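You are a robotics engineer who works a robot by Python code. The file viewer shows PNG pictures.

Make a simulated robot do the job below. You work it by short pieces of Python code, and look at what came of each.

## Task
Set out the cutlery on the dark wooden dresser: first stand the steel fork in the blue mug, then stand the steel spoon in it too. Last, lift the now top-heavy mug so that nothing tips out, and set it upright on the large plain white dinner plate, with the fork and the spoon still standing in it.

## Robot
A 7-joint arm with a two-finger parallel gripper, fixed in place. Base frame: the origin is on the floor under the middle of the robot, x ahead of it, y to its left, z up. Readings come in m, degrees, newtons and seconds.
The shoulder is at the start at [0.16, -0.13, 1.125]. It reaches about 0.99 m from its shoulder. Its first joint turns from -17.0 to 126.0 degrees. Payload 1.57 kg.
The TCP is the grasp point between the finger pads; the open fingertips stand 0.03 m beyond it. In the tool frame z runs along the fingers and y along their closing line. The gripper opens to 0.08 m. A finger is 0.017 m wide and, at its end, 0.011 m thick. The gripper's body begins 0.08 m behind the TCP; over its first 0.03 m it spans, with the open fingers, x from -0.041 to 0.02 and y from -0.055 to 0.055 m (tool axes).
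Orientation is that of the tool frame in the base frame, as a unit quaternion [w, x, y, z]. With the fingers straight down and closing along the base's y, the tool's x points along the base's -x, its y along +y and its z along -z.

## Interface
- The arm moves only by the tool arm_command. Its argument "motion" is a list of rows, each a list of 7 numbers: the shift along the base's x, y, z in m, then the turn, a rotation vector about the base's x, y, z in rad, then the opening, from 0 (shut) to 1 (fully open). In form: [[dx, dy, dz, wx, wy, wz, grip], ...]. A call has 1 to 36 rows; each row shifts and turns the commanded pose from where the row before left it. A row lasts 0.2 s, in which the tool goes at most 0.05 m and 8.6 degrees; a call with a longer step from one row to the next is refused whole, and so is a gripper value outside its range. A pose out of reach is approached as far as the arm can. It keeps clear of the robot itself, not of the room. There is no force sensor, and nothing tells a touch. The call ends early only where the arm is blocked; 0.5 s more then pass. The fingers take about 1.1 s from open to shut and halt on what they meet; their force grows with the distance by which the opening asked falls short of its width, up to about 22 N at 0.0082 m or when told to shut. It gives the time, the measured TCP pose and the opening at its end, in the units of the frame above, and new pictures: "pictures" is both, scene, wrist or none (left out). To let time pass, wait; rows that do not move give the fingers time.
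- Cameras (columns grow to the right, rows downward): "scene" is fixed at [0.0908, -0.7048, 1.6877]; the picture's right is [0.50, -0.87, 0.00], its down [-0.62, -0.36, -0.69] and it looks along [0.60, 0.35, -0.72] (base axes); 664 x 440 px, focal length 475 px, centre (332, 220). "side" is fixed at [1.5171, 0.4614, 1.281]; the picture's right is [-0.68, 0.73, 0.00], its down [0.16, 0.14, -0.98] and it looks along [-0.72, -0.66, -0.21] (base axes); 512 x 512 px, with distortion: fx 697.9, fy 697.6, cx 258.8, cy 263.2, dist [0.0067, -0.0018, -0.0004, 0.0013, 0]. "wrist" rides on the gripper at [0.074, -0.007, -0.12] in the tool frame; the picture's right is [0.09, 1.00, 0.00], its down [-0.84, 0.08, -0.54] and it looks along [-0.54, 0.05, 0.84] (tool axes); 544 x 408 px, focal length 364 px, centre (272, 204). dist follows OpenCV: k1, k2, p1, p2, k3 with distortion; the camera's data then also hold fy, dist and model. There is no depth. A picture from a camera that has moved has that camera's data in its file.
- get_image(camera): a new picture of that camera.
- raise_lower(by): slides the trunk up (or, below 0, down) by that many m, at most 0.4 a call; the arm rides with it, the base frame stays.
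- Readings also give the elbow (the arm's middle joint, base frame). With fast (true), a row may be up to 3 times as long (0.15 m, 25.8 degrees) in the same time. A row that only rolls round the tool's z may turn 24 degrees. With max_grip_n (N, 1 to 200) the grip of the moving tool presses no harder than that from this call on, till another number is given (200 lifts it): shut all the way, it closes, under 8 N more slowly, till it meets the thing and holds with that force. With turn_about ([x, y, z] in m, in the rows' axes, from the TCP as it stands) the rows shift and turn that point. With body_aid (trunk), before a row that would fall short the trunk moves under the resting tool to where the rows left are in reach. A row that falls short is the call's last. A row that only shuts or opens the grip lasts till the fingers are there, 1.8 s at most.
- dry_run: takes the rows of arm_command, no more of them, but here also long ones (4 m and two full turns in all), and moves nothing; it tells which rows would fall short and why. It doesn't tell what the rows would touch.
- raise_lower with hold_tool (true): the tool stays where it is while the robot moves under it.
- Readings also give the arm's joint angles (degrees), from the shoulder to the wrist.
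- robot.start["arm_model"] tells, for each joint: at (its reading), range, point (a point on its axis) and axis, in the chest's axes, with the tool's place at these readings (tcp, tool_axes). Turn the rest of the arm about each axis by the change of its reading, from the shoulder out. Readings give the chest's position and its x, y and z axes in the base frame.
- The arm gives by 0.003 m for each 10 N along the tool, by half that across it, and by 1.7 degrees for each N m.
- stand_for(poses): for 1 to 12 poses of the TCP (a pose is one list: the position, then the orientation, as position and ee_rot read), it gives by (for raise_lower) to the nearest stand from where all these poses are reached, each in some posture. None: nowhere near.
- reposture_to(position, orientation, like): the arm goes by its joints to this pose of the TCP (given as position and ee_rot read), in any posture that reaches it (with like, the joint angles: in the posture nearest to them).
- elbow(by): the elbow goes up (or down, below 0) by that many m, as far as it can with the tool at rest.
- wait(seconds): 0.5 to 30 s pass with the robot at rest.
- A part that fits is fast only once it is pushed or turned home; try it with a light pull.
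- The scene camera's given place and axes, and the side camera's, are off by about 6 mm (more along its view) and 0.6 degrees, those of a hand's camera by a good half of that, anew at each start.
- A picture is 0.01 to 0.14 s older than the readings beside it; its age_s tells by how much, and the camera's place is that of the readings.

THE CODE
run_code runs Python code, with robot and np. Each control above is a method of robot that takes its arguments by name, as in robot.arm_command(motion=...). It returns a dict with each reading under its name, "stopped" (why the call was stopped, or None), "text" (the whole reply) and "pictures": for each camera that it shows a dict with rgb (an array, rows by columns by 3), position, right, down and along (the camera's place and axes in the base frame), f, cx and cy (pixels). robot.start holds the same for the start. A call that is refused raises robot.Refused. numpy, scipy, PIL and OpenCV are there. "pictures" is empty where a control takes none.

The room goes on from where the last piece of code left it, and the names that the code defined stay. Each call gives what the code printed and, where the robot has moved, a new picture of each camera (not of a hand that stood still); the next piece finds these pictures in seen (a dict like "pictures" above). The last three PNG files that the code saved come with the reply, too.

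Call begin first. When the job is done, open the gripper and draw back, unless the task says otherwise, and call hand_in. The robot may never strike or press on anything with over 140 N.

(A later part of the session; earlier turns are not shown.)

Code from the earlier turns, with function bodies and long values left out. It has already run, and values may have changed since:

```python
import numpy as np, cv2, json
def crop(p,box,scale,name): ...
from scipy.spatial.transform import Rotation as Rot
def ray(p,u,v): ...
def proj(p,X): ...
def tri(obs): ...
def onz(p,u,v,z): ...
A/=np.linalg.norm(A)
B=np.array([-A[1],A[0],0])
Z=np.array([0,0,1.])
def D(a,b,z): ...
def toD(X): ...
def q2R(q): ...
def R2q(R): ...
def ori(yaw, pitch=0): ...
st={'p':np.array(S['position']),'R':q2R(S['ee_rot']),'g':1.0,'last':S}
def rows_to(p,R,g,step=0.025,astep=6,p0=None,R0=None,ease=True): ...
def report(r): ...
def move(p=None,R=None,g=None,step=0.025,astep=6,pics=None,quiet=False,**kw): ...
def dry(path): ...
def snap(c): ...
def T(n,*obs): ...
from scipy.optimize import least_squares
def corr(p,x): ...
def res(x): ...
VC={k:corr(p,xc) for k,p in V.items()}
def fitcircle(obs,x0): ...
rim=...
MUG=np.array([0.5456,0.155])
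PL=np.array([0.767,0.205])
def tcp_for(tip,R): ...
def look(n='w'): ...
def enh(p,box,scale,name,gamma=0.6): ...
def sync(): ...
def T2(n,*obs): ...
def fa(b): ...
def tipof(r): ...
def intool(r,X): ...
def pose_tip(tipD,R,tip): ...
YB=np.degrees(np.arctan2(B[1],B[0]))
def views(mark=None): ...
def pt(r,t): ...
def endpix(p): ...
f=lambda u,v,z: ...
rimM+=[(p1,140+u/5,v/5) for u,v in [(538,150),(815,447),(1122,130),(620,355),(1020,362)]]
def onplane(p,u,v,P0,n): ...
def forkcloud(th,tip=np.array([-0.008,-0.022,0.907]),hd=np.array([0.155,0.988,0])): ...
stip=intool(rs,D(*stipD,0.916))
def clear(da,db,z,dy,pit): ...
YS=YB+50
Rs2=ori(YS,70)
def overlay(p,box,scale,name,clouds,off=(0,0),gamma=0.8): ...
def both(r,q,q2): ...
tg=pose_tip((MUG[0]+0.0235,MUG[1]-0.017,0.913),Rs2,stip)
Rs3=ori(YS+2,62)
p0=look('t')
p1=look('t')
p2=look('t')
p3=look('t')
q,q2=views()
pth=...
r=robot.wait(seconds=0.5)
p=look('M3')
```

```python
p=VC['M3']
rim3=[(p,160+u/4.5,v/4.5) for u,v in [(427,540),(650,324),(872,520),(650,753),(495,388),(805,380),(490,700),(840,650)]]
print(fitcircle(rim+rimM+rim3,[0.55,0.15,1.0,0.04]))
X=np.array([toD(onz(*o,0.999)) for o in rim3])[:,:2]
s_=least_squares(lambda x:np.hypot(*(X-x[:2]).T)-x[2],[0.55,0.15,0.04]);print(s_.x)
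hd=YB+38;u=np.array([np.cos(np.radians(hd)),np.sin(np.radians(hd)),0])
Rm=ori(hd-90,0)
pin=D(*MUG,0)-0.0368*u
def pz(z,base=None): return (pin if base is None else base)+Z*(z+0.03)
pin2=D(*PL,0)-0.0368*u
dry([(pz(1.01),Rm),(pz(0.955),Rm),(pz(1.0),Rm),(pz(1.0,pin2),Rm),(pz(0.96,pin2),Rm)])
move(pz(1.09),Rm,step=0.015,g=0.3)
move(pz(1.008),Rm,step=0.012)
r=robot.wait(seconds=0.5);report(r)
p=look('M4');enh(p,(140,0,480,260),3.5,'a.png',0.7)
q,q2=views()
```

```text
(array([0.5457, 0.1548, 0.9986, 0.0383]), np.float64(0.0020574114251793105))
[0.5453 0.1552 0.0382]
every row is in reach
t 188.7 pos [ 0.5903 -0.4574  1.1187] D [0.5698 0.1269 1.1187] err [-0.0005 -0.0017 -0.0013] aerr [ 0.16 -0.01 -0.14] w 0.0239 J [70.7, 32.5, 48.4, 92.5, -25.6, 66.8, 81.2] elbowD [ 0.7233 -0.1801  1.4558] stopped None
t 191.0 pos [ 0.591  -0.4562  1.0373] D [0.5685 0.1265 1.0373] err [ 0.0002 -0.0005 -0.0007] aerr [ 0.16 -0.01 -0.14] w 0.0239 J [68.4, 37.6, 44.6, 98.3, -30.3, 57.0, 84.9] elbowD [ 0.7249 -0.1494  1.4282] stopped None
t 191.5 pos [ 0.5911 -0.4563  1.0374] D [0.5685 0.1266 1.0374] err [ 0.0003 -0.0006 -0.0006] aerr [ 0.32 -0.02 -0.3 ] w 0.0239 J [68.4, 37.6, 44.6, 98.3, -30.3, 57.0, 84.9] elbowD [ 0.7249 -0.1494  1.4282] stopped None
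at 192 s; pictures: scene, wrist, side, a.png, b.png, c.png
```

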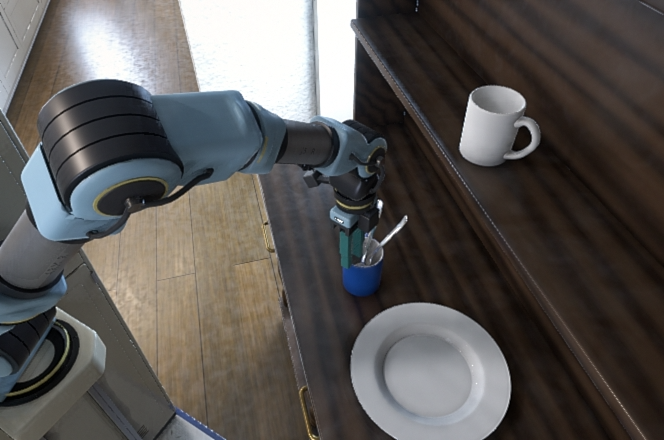

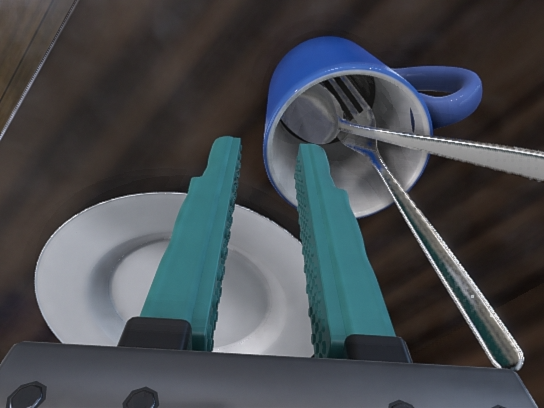

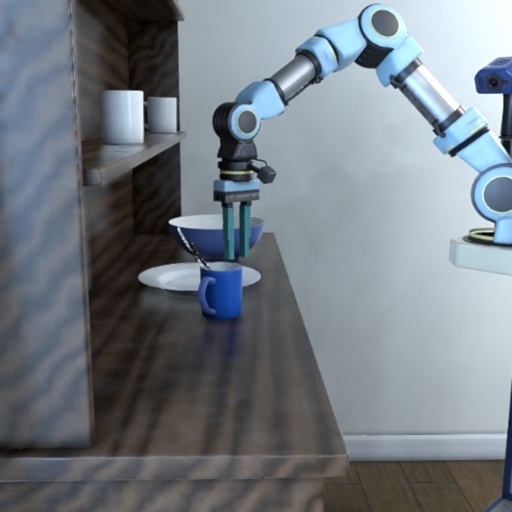

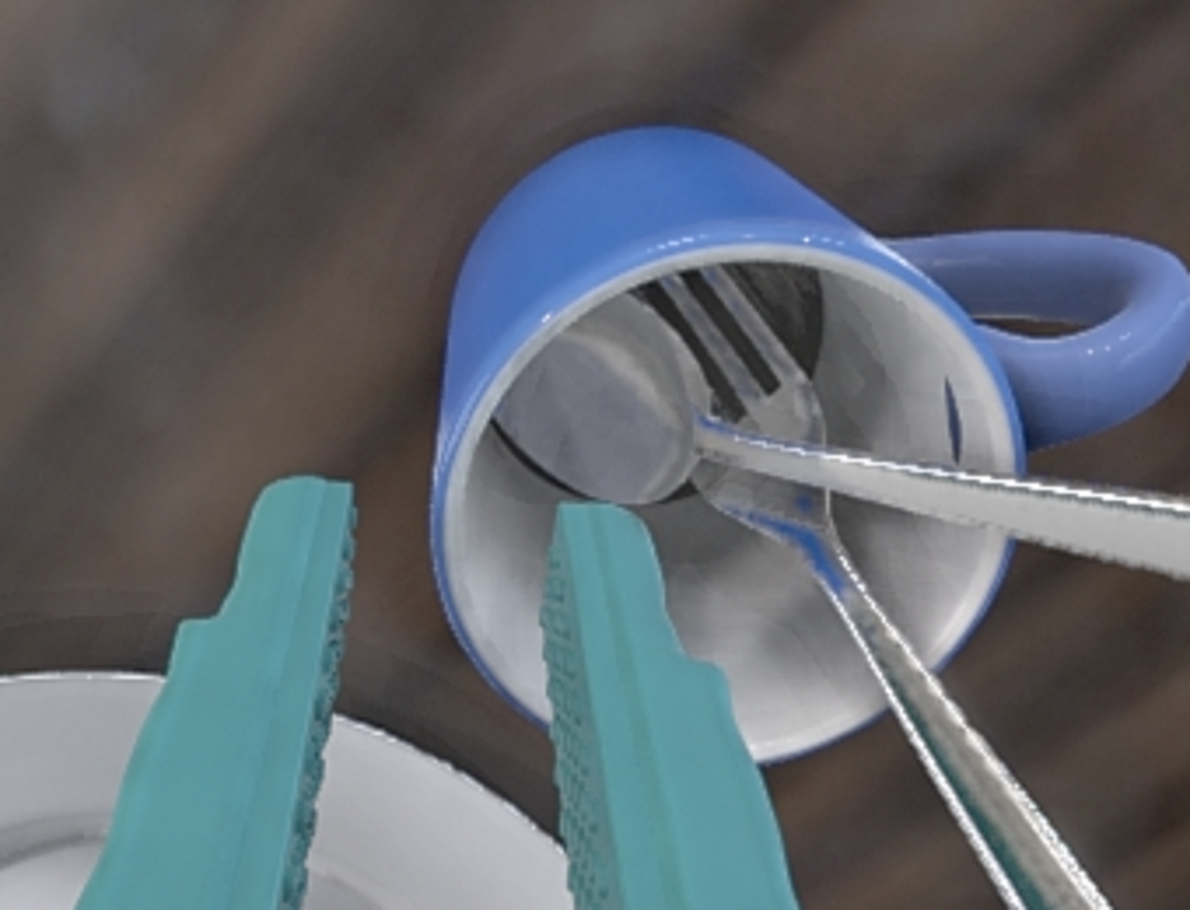

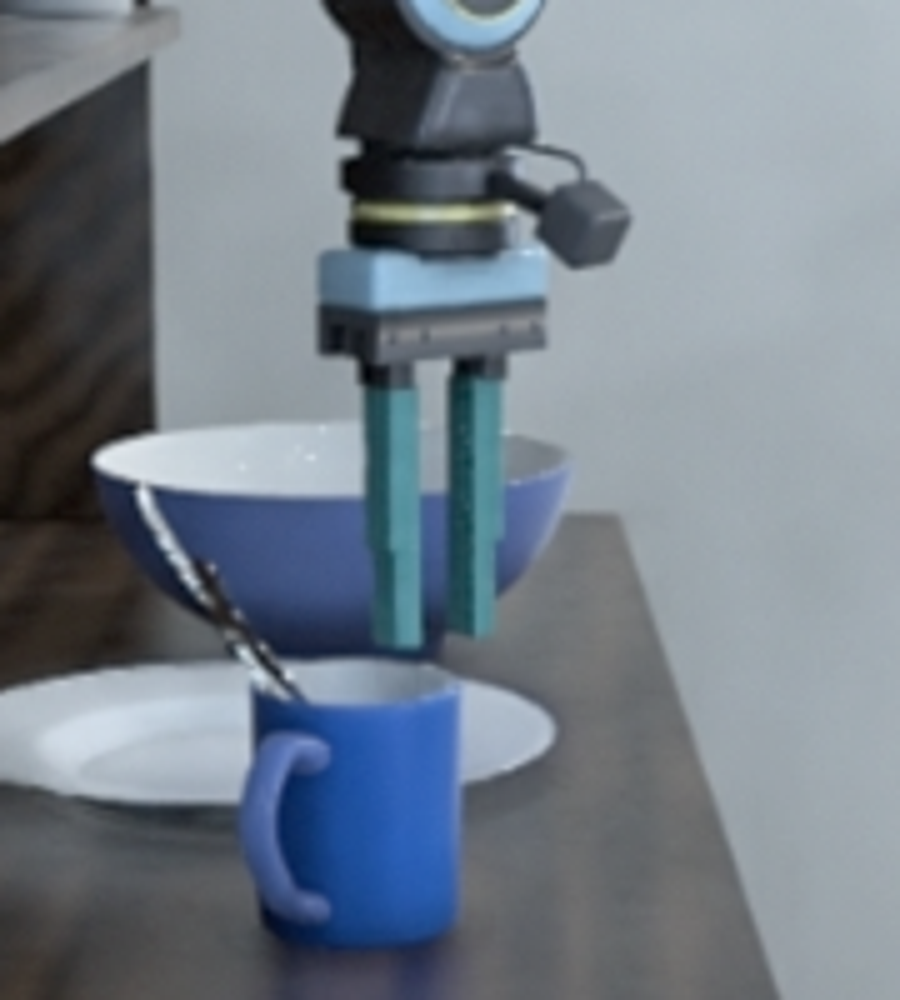

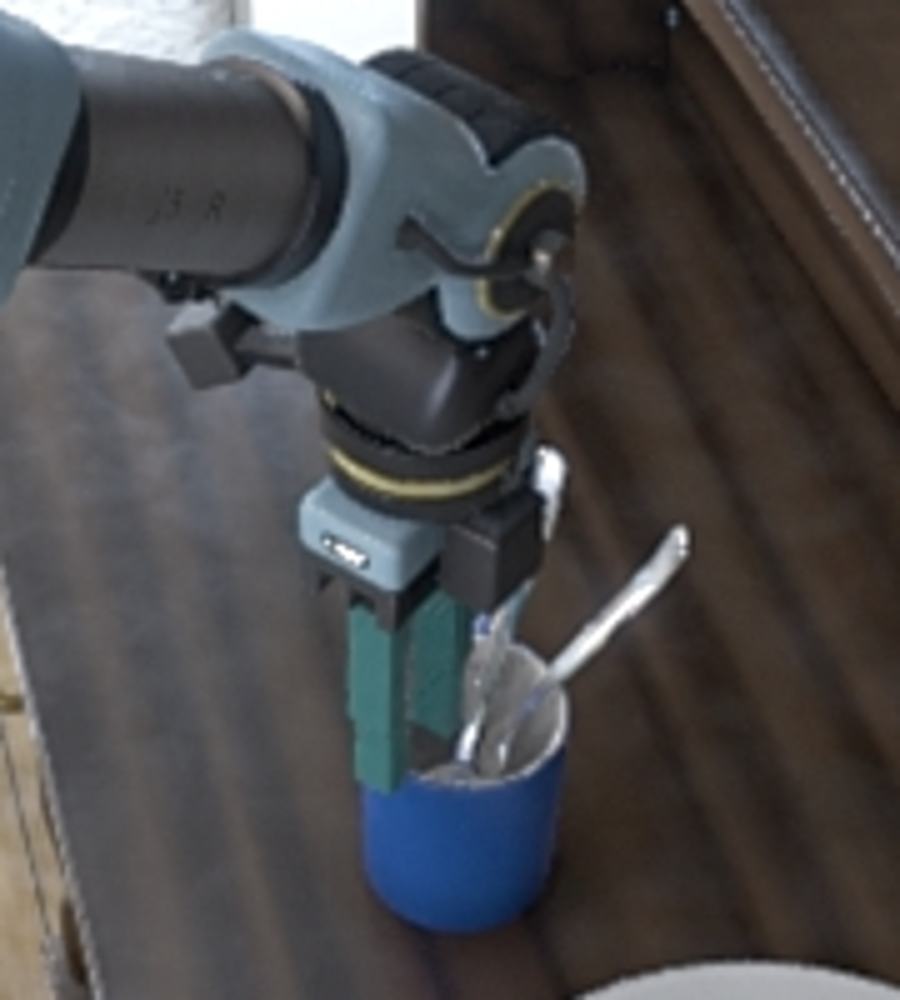

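```python
move(g=0.25)
r=move(pz(0.958),Rm,step=0.007)
r=robot.wait(seconds=0.5);report(r)
p0=look('M5')
move(g=0.15,quiet=True);robot.wait(seconds=0.5);move(g=0.09,quiet=True);robot.wait(seconds=0.5)
r=move(g=0.0,max_grip_n=200);r=robot.wait(seconds=0.8);report(r);rm=r
p1=look('M6')
crop(np.hstack([(255*(p['rgb'][40:380,180:544]/255.)**0.7).astype(np.uint8) for p in (p0,p1)]),(0,0,728,340),2,'a.png')
q,q2=views()
```

```text
t 192.3 pos [ 0.5908 -0.4561  1.0373] D [0.5686 0.1263 1.0373] err [-0.     -0.0004 -0.0007] aerr [ 0.32 -0.02 -0.14] w 0.02 J [68.4, 37.5, 44.5, 98.4, -30.3, 57.0, 84.9] elbowD [ 0.7255 -0.1522  1.4305] stopped None
t 194.8 pos [ 0.5907 -0.4562  0.9878] D [0.5687 0.1263 0.9878] err [-0.0001 -0.0005 -0.0002] aerr [ 0.4  -0.11 -0.3 ] w 0.02 J [66.0, 41.1, 40.7, 100.5, -33.0, 51.2, 86.9] elbowD [ 0.7229 -0.1321  1.4137] stopped None
t 195.3 pos [ 0.5907 -0.4562  0.988 ] D [0.5687 0.1263 0.988 ] err [-0.0001 -0.0005  0.    ] aerr [ 0.4  -0.11 -0.3 ] w 0.02 J [66.0, 41.1, 40.8, 100.5, -33.0, 51.2, 86.9] elbowD [ 0.7229 -0.1321  1.4137] stopped None
t 198.3 pos [ 0.5907 -0.4558  0.988 ] D [0.5684 0.126  0.988 ] err [-0.0001 -0.0001  0.    ] aerr [-0.04 -0.65 -0.3 ] w 0.0058 J [66.2, 40.8, 40.8, 101.1, -33.1, 50.2, 87.0] elbowD [ 0.7235 -0.1331  1.4123] stopped None
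t 199.1 pos [ 0.5907 -0.4558  0.9879] D [0.5684 0.126  0.9879] err [-0.0001 -0.0001 -0.0001] aerr [-0.04 -0.65 -0.3 ] w 0.0058 J [66.2, 40.7, 40.8, 101.1, -33.1, 50.1, 87.0] elbowD [ 0.7235 -0.1331  1.4123] stopped None
at 199 s; pictures: scene, wrist, side, a.png, b.png, c.png
```

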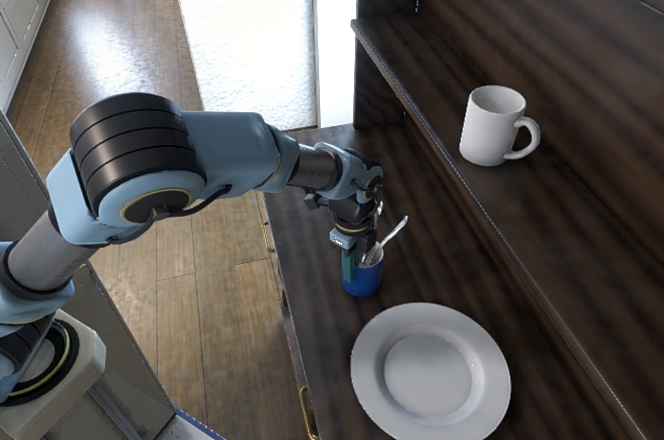

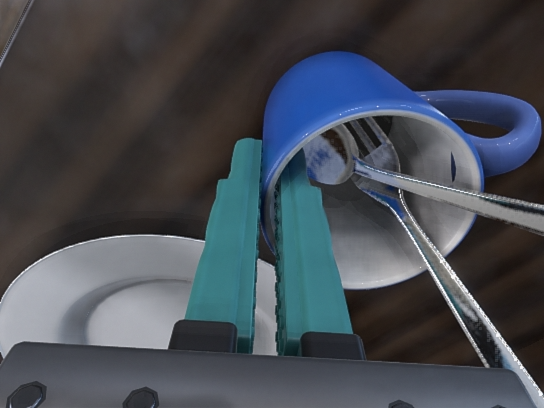

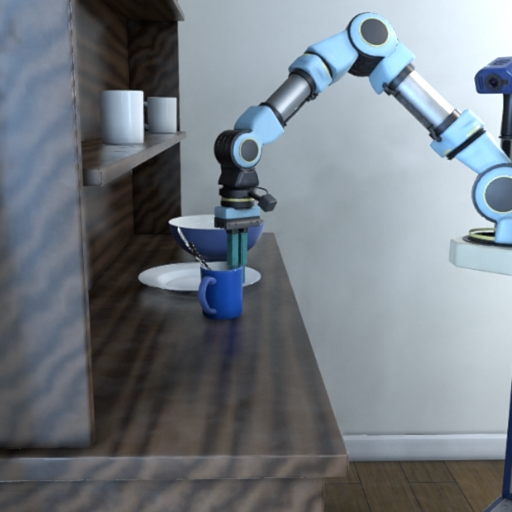

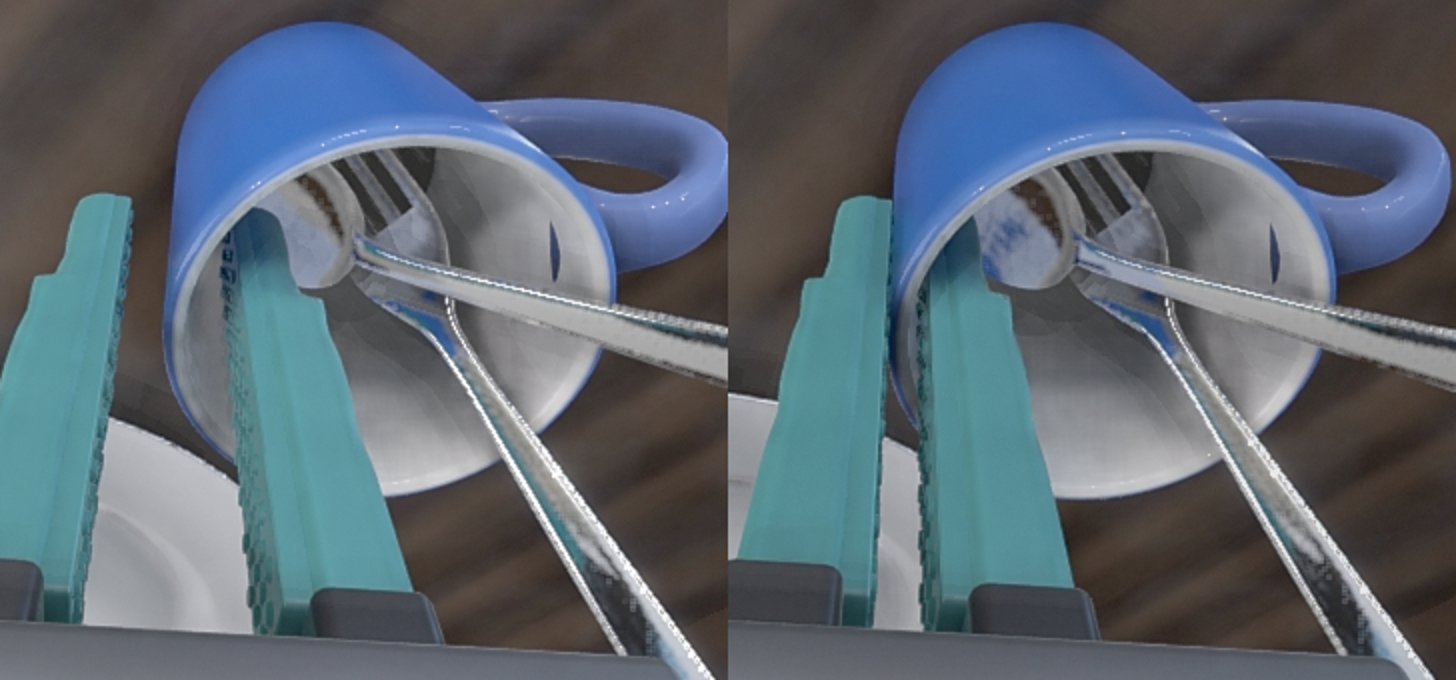

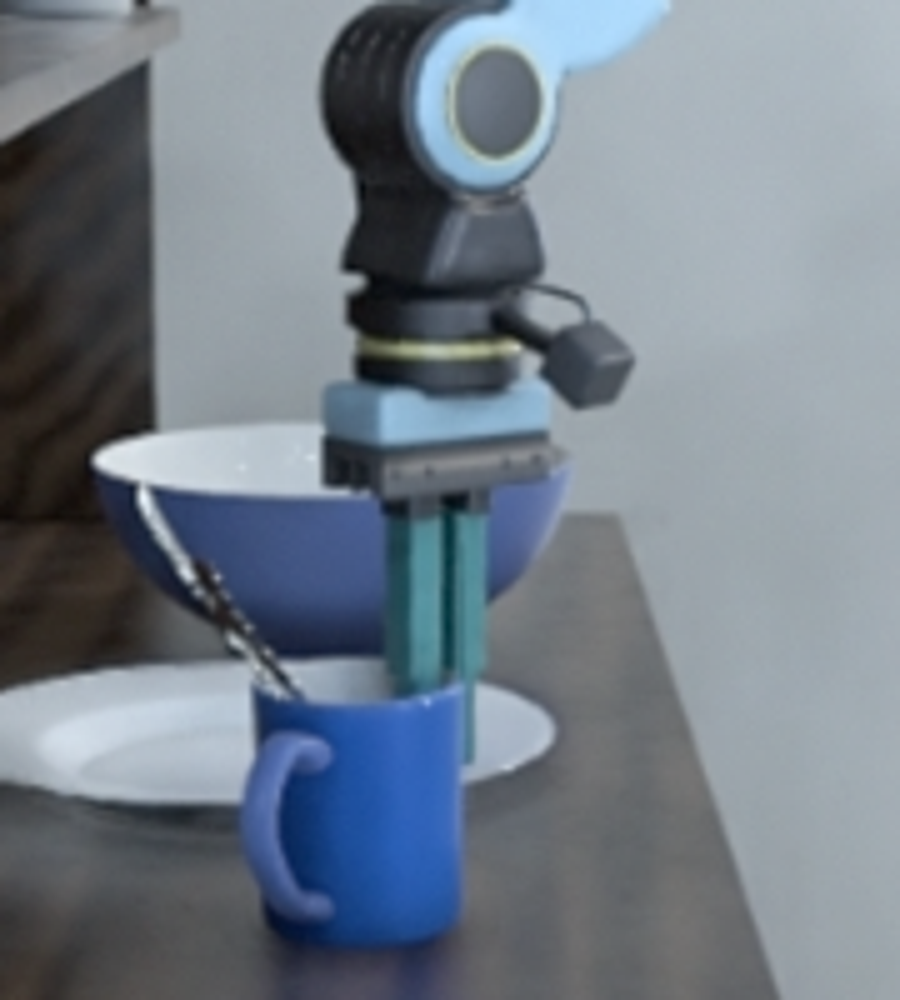

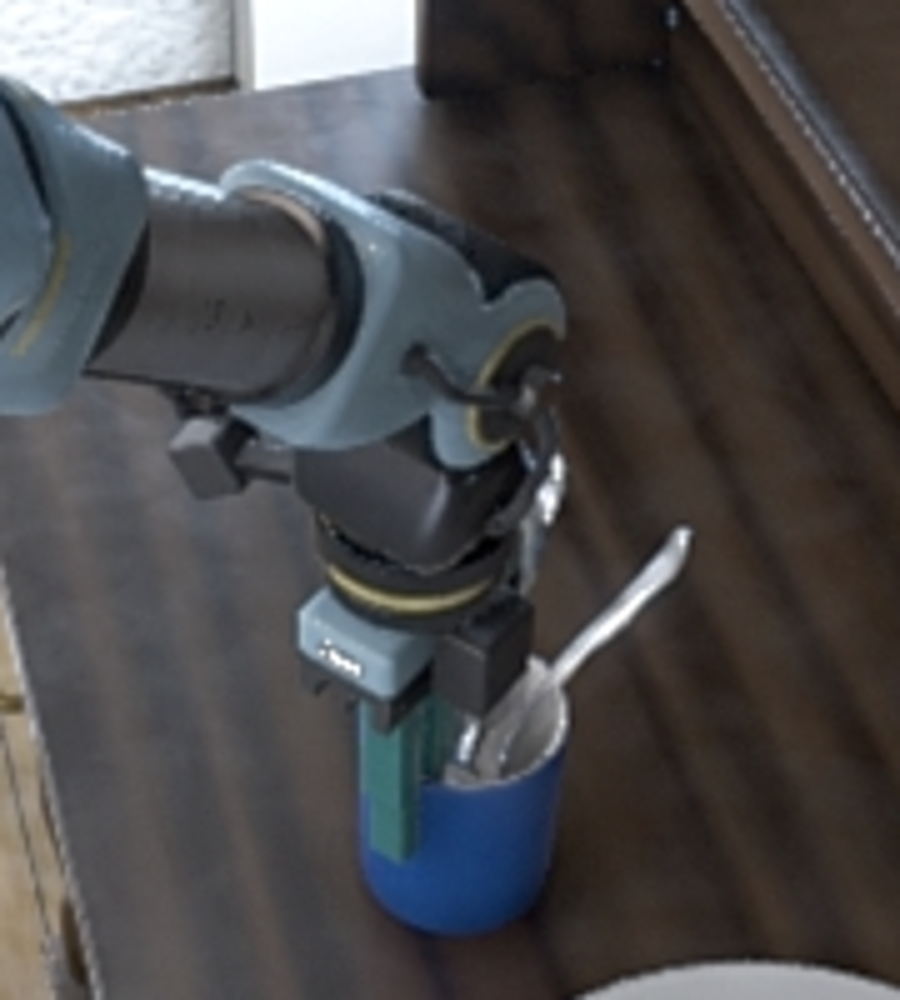

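```python
r=move(pz(0.970),Rm,step=0.003);r=robot.wait(seconds=1.0);report(r)
p2=look('M7')
crop(np.hstack([(255*(p['rgb'][40:380,180:544]/255.)**0.7).astype(np.uint8) for p in (p1,p2)]),(0,0,728,340),2,'a.png')
q,q2=views()
```

```text
t 200.9 pos [ 0.59   -0.4567  0.9985] D [0.5695 0.1261 0.9985] err [-0.0008 -0.001  -0.0015] aerr [ 0.09  0.08 -0.14] w 0.0058 J [66.9, 40.6, 42.3, 100.2, -33.3, 52.7, 87.1] elbowD [ 0.725  -0.1333  1.4151] stopped None
t 201.9 pos [ 0.5901 -0.4567  0.9983] D [0.5695 0.1262 0.9983] err [-0.0007 -0.001  -0.0017] aerr [ 0.09  0.08 -0.14] w 0.0058 J [66.9, 40.6, 42.3, 100.2, -33.3, 52.7, 87.1] elbowD [ 0.725  -0.1333  1.4151] stopped None
at 202 s; pictures: scene, wrist, side, a.png, b.png, c.png
```

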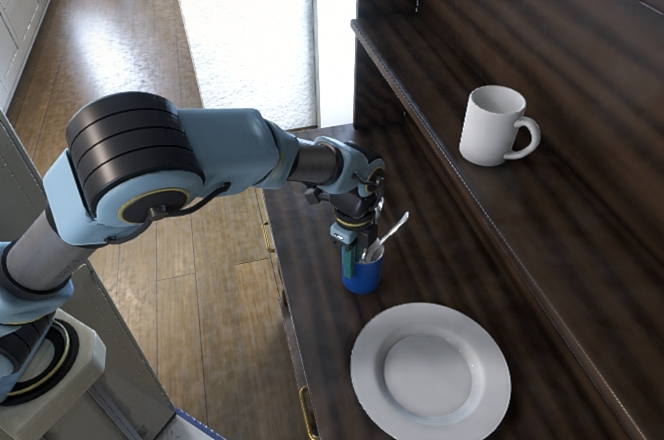

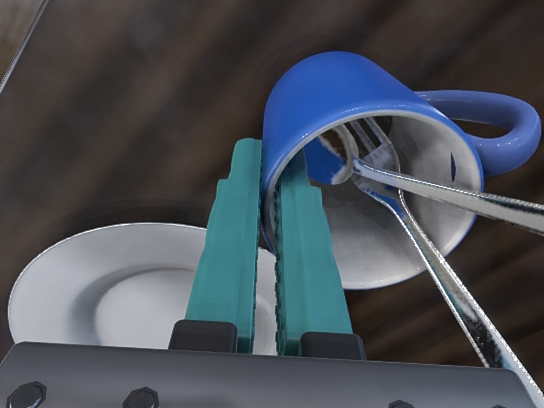

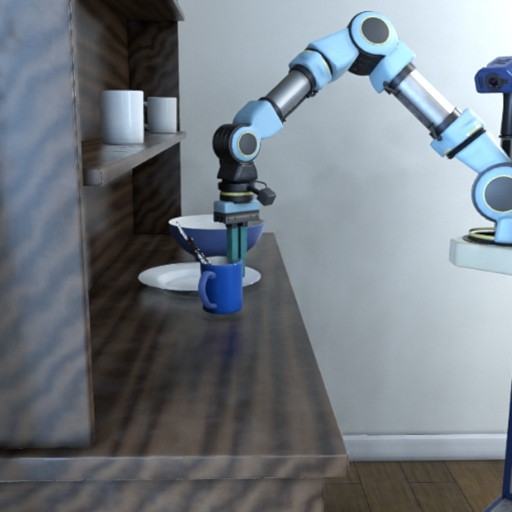

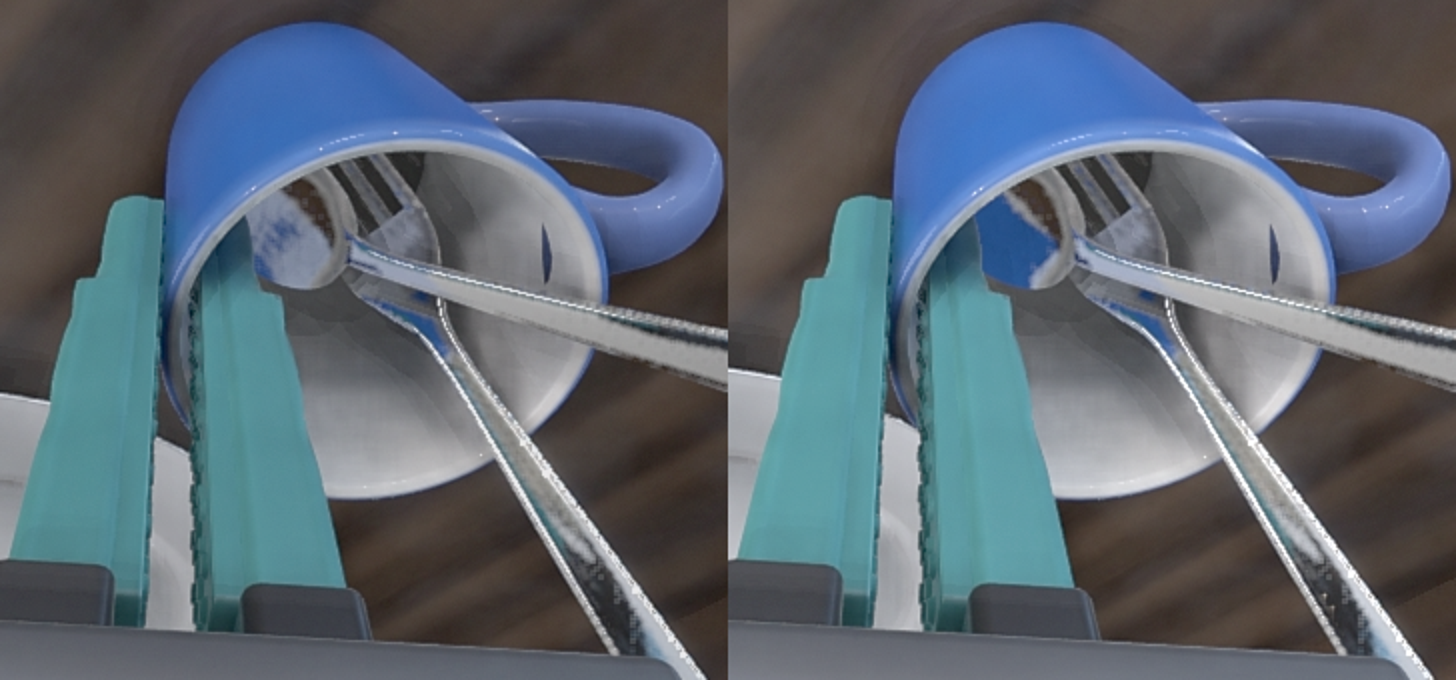

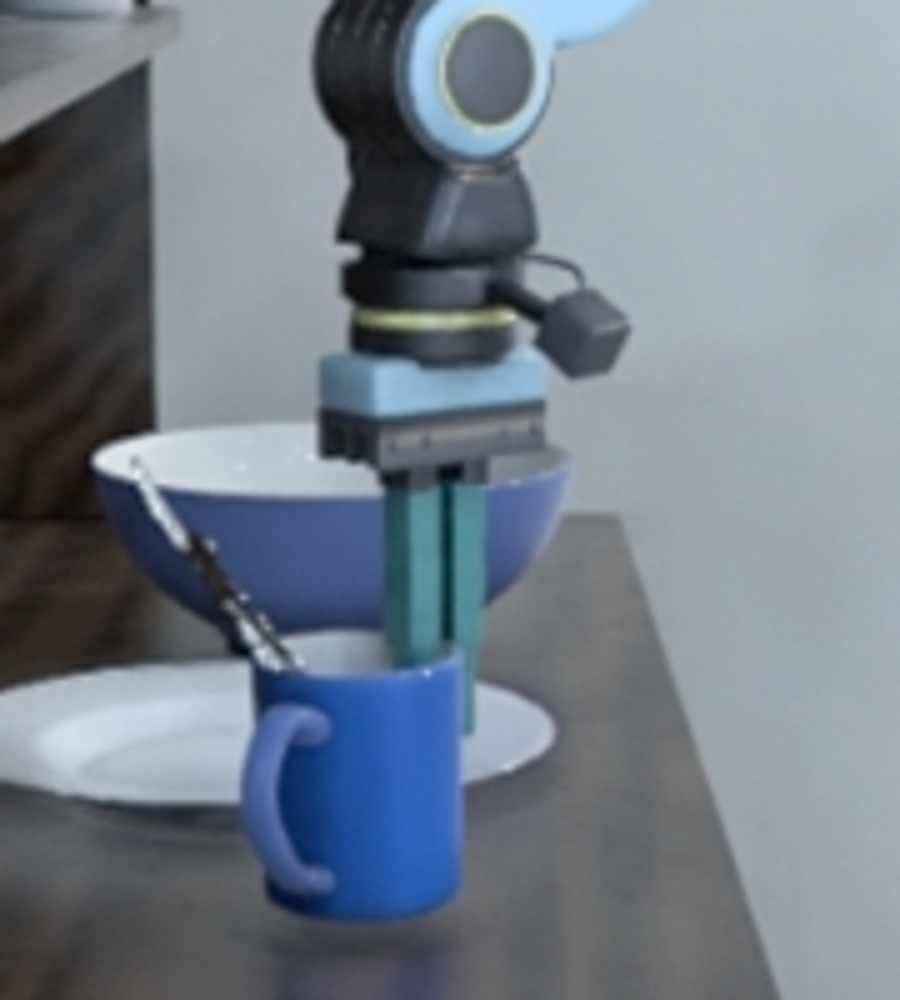

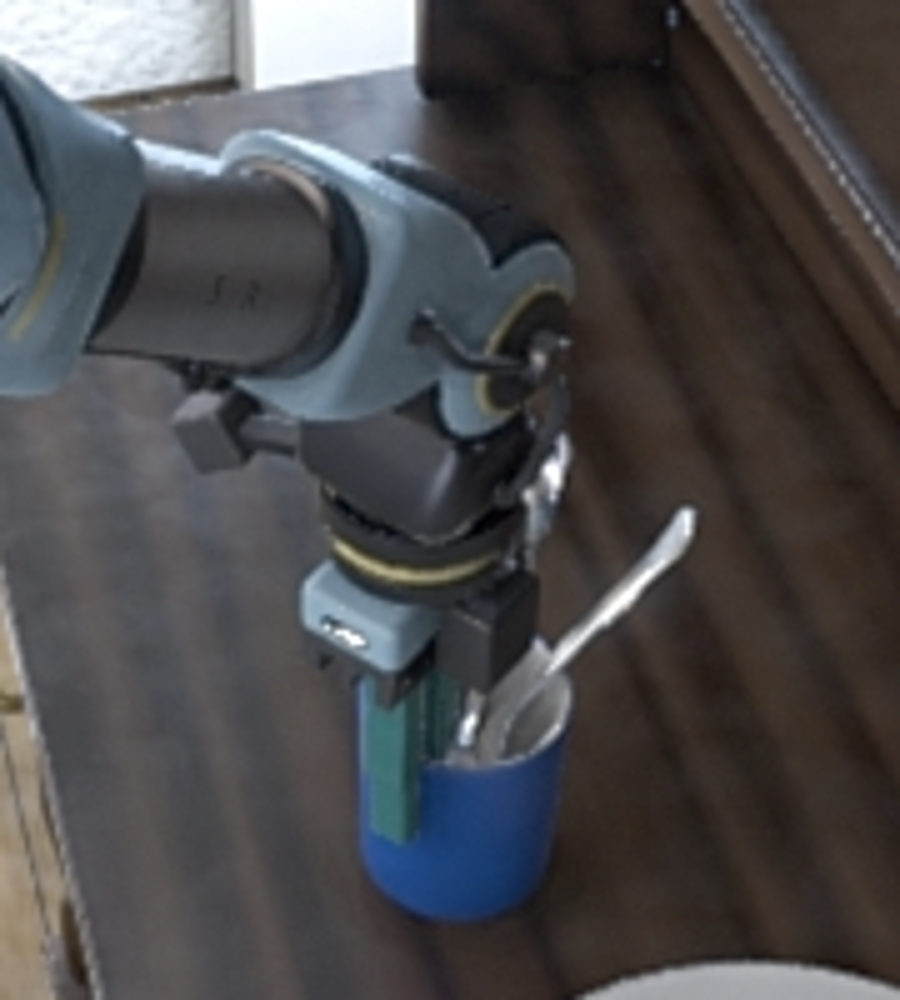

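```python
Rm2=Rot.from_rotvec(np.radians([0,-0.9,0]))*Rm
dry([(pz(1.015),Rm2),(pz(1.015,pin2),Rm2),(pz(0.96,pin2),Rm2)])
r=move(pz(1.015),Rm2,step=0.008)
r=move(pz(1.015,pin2),Rm2,step=0.01)
r=move(pz(0.985,pin2),Rm2,step=0.006)
r=robot.wait(seconds=0.8);report(r)
p=look('M8');enh(p,(0,0,544,408),2,'a.png',0.9)
q=snap('side');enh(q,(120,170,300,320),6,'b.png',0.8)
```

```text
every row is in reach
t 204.0 pos [ 0.5907 -0.4567  1.0451] D [0.569  0.1266 1.0451] err [-0.0001 -0.001   0.0001] aerr [ 0.2   0.16 -0.14] w 0.0058 J [68.6, 36.6, 44.4, 98.6, -29.4, 56.5, 84.1] elbowD [ 0.725  -0.1536  1.4349] stopped None
t 209.5 pos [ 0.4672 -0.6481  1.0429] D [0.7914 0.1762 1.0429] err [-0.0011 -0.0014 -0.0021] aerr [ 0.09 -0.24 -0.3 ] w 0.0058 J [86.1, 44.1, 43.0, 84.4, -31.1, 63.2, 60.1] elbowD [ 0.8228 -0.1628  1.3942] stopped None
t 211.5 pos [ 0.4671 -0.6487  1.0134] D [0.7919 0.1766 1.0134] err [-0.0012 -0.002  -0.0016] aerr [ 0.09 -0.24 -0.3 ] w 0.0058 J [85.2, 45.9, 41.2, 85.9, -32.1, 59.8, 60.9] elbowD [ 0.825  -0.1552  1.3851] stopped None
t 212.3 pos [ 0.4671 -0.6487  1.0135] D [0.7919 0.1766 1.0135] err [-0.0012 -0.002  -0.0015] aerr [ 0.09 -0.24 -0.3 ] w 0.0058 J [85.2, 45.9, 41.2, 85.9, -32.1, 59.8, 60.9] elbowD [ 0.825  -0.1552  1.3851] stopped None
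at 212 s; pictures: scene, wrist, side, a.png, b.png
```

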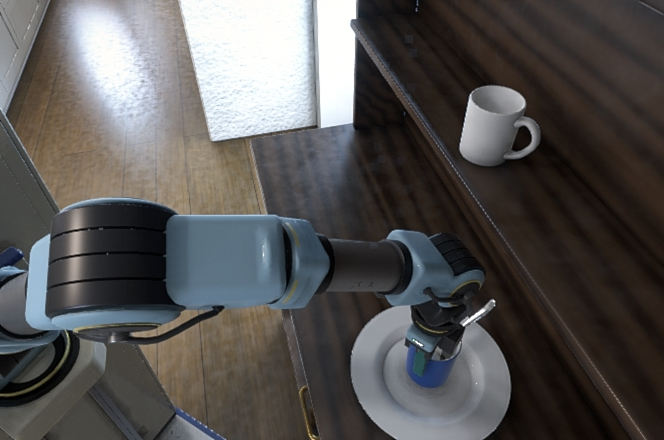

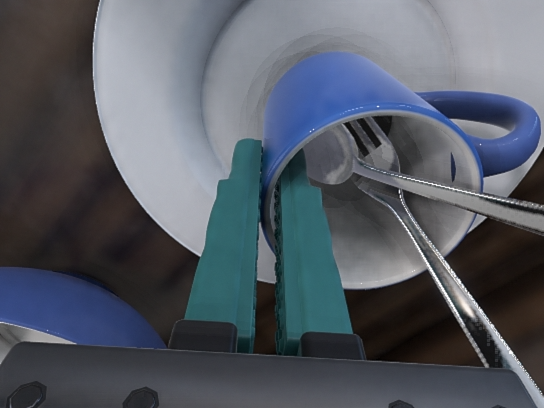

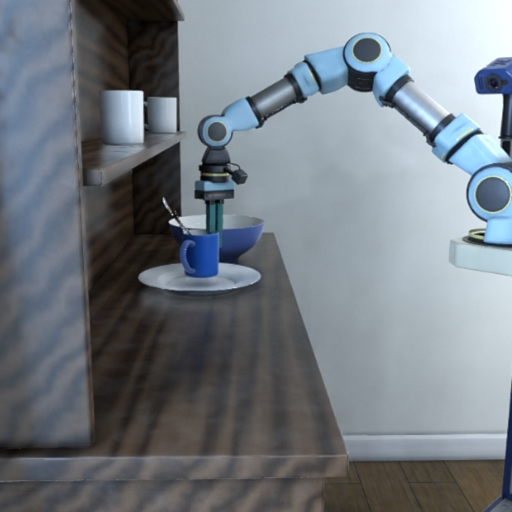

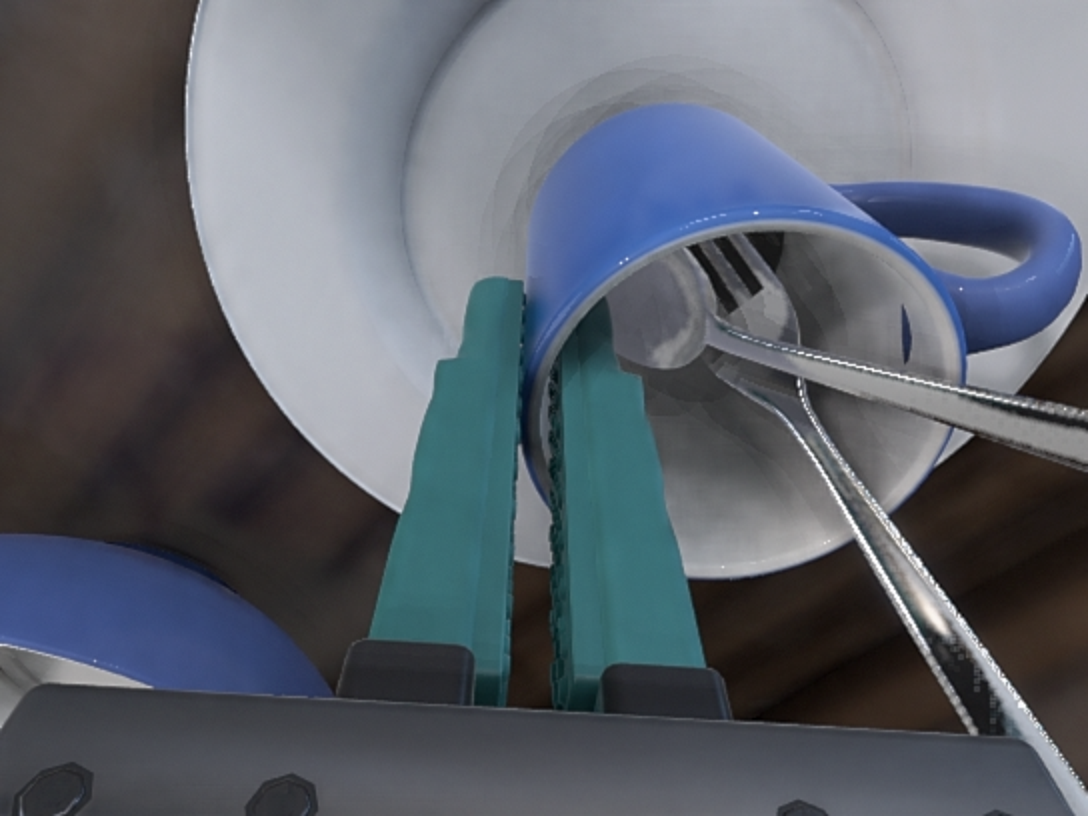

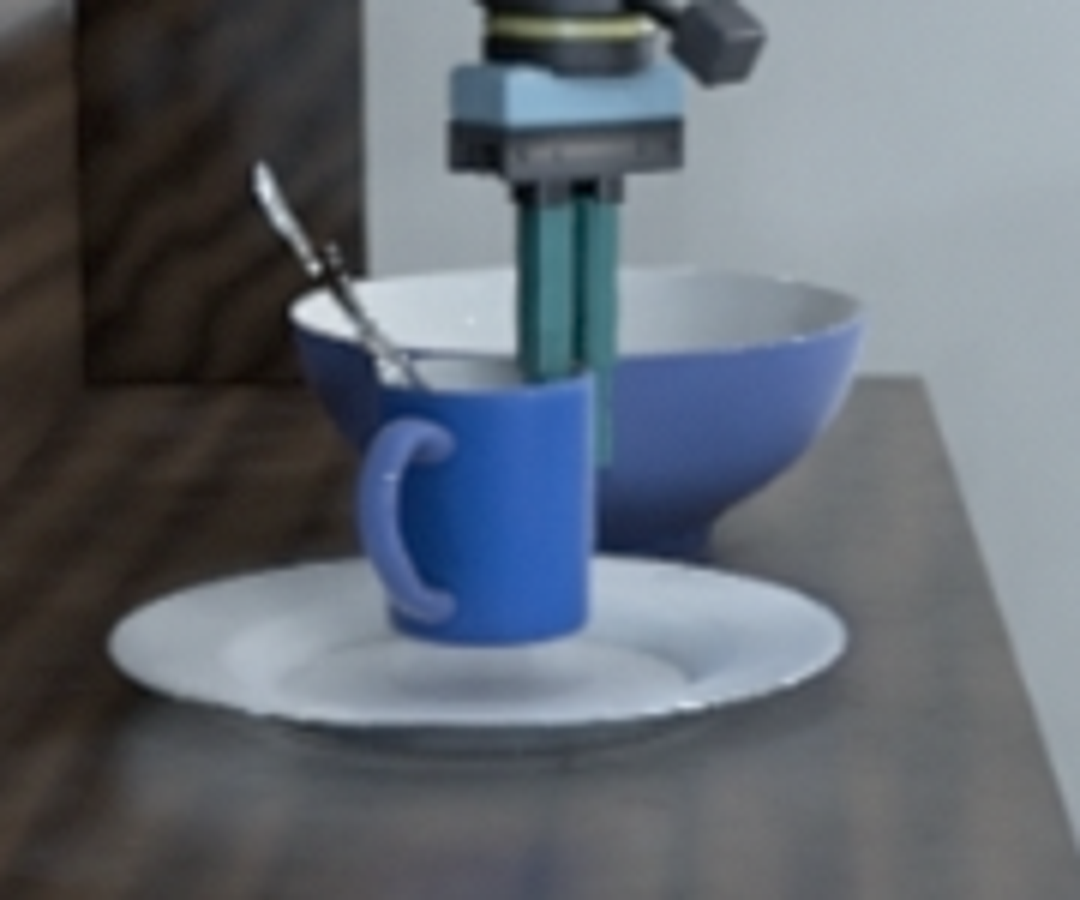

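```python
pin3=pin2-0.001*A+0.001*B
r=move(pz(0.973,pin3),Rm2,step=0.004)
for z in np.arange(0.971,0.9575,-0.0015):
    move(pz(z,pin3),Rm2,step=0.002,quiet=True);r=robot.wait(seconds=0.5)
    e_=r['position'][2]-st['p'][2];print(round(z,4),round(r['position'][2]-0.03,4),round(e_,4),np.degrees((q2R(r['ee_rot'])*Rm2.inv()).as_rotvec()).round(2))
    if e_>0.0007: break
p=look('M9');enh(p,(0,0,544,408),2,'a.png',0.9)
q=snap('side');enh(q,(120,170,300,320),6,'b.png',0.8)
```

```text
t 214.0 pos [ 0.4693 -0.6493  1.0002] D [0.7907 0.1786 1.0002] err [-0.0004 -0.0026 -0.0028] aerr [ 0.09 -0.24 -0.3 ] w 0.0058 J [85.3, 47.3, 41.6, 86.2, -33.6, 58.8, 61.9] elbowD [ 0.8263 -0.1475  1.3791] stopped None
0.971 0.9695 -0.0015 [ 0.09 -0.24 -0.3 ]
0.9695 0.9676 -0.0019 [ 0.09 -0.24 -0.3 ]
0.968 0.9664 -0.0016 [ 0.09 -0.24 -0.3 ]
0.9665 0.9652 -0.0013 [ 0.09 -0.24 -0.3 ]
0.965 0.9637 -0.0013 [ 0.09 -0.24 -0.3 ]
0.9635 0.9628 -0.0007 [ 0.   -0.32 -0.3 ]
0.962 0.9627 0.0007 [-0.08 -0.39 -0.14]
0.9605 0.9627 0.0022 [-0.08 -0.39 -0.14]
at 222 s; pictures: scene, wrist, side, a.png, b.png
```

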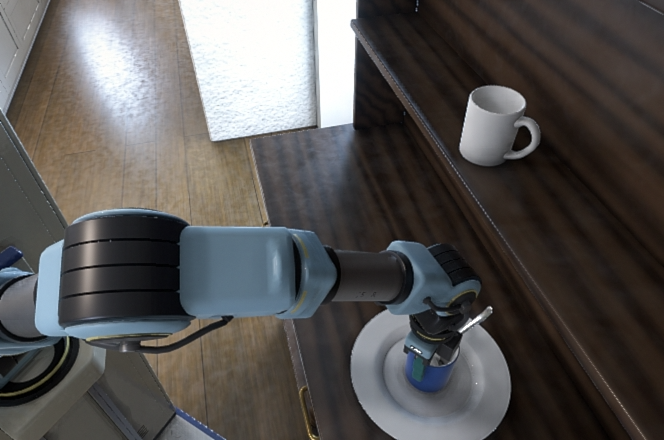

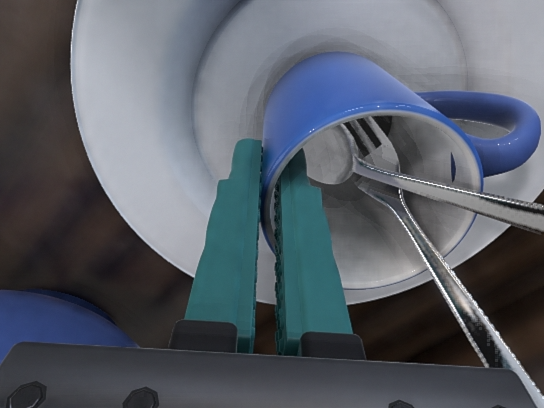

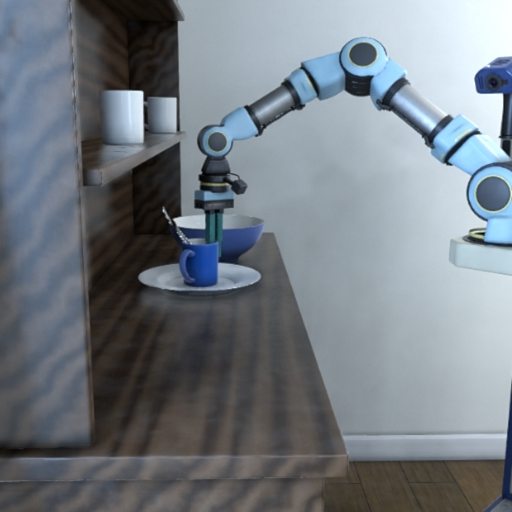

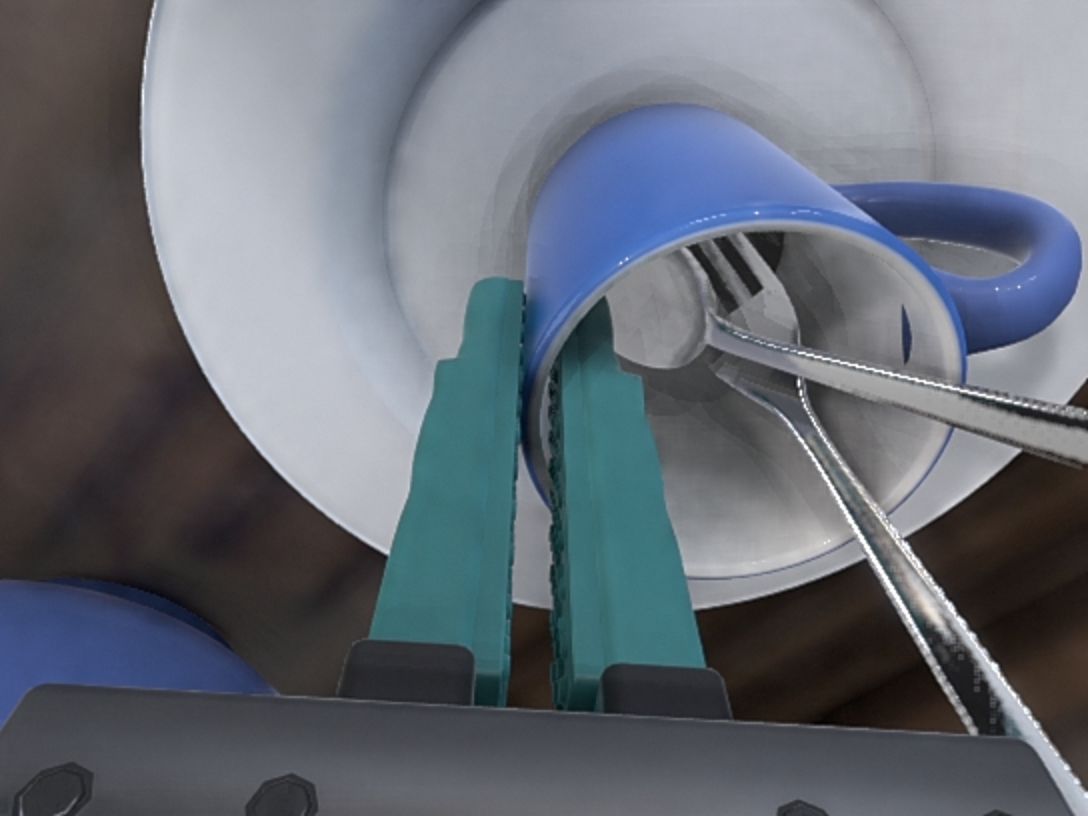

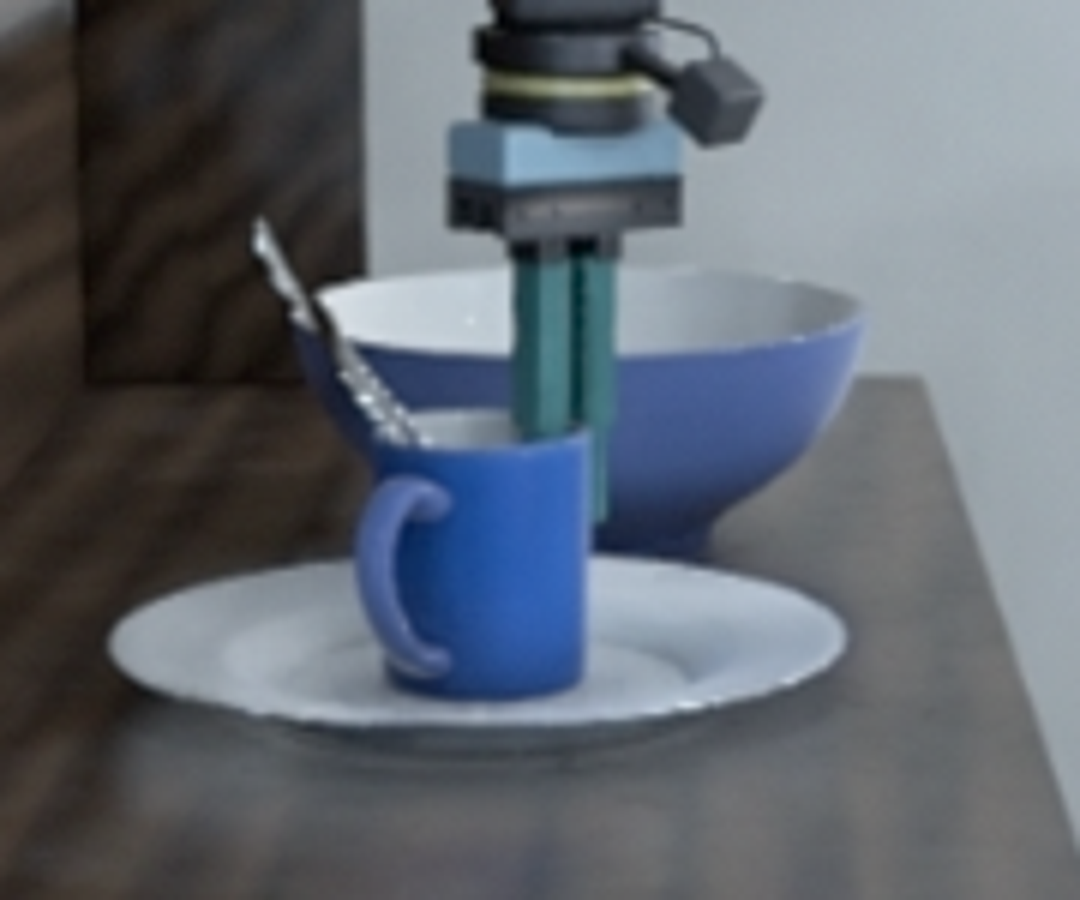

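```python
move(pz(0.9625,pin3),Rm2,step=0.002)
move(g=0.12);robot.wait(seconds=0.7);move(g=0.23);robot.wait(seconds=0.7)
p0=look('N0')
move(pz(1.025,pin3),Rm2,step=0.008)
move(pz(1.11,pin3)-0.05*B,Rm,step=0.02)
move(D(0.74,0.14,1.16),ori(-100),g=1.0,step=0.02)
r=robot.wait(seconds=2)
p=look('N1');enh(p,(140,0,500,260),3.5,'a.png',0.8)
q=snap('side');enh(q,(120,170,300,320),6,'b.png',0.8)
```

```text
t 222.8 pos [ 0.4698 -0.6478  0.9927] D [0.7893 0.1778 0.9927] err [ 0.0001 -0.0011  0.0002] aerr [-0.08 -0.39 -0.14] w 0.0058 J [85.0, 47.8, 41.0, 86.7, -33.9, 57.6, 62.2] elbowD [ 0.8293 -0.1458  1.3766] stopped None
t 223.4 pos [ 0.4692 -0.6479  0.9905] D [0.7898 0.1775 0.9905] err [-0.0005 -0.0012 -0.002 ] aerr [ 0.34 -0.18 -0.3 ] w 0.0094 J [84.9, 48.1, 40.9, 86.4, -33.8, 58.1, 62.1] elbowD [ 0.8285 -0.1452  1.3734] stopped None
t 224.7 pos [ 0.4688 -0.649   0.9898] D [0.7909 0.178  0.9898] err [-0.0009 -0.0023 -0.0027] aerr [ 0.34 -0.18 -0.3 ] w 0.0182 J [84.8, 48.2, 40.9, 86.1, -33.7, 58.2, 62.0] elbowD [ 0.8285 -0.1452  1.3734] stopped None
t 228.0 pos [ 0.469  -0.649   1.0536] D [0.7907 0.1781 1.0536] err [-0.0007 -0.0023 -0.0014] aerr [ 0.34 -0.18 -0.3 ] w 0.0182 J [86.1, 44.1, 43.6, 83.1, -30.9, 64.9, 60.0] elbowD [ 0.8208 -0.1628  1.3986] stopped None
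t 230.0 pos [ 0.433  -0.6123  1.1392] D [0.7906 0.1267 1.1392] err [-0.0016 -0.0012 -0.0008] aerr [ 0.23 -0.26 -0.14] w 0.0182 J [92.2, 33.1, 47.6, 87.6, -25.1, 70.5, 56.8] elbowD [ 0.8039 -0.22    1.4495] stopped None
t 231.4 pos [ 0.4792 -0.5861  1.1582] D [0.7393 0.1405 1.1582] err [ 0.0009  0.0001 -0.0018] aerr [ 0.24 -0.1   0.02] w 0.0796 J [86.2, 32.1, 46.9, 85.2, -23.7, 73.2, 63.2] elbowD [ 0.7788 -0.2111  1.452 ] stopped None
at 233 s; pictures: scene, wrist, side, a.png, b.png
```

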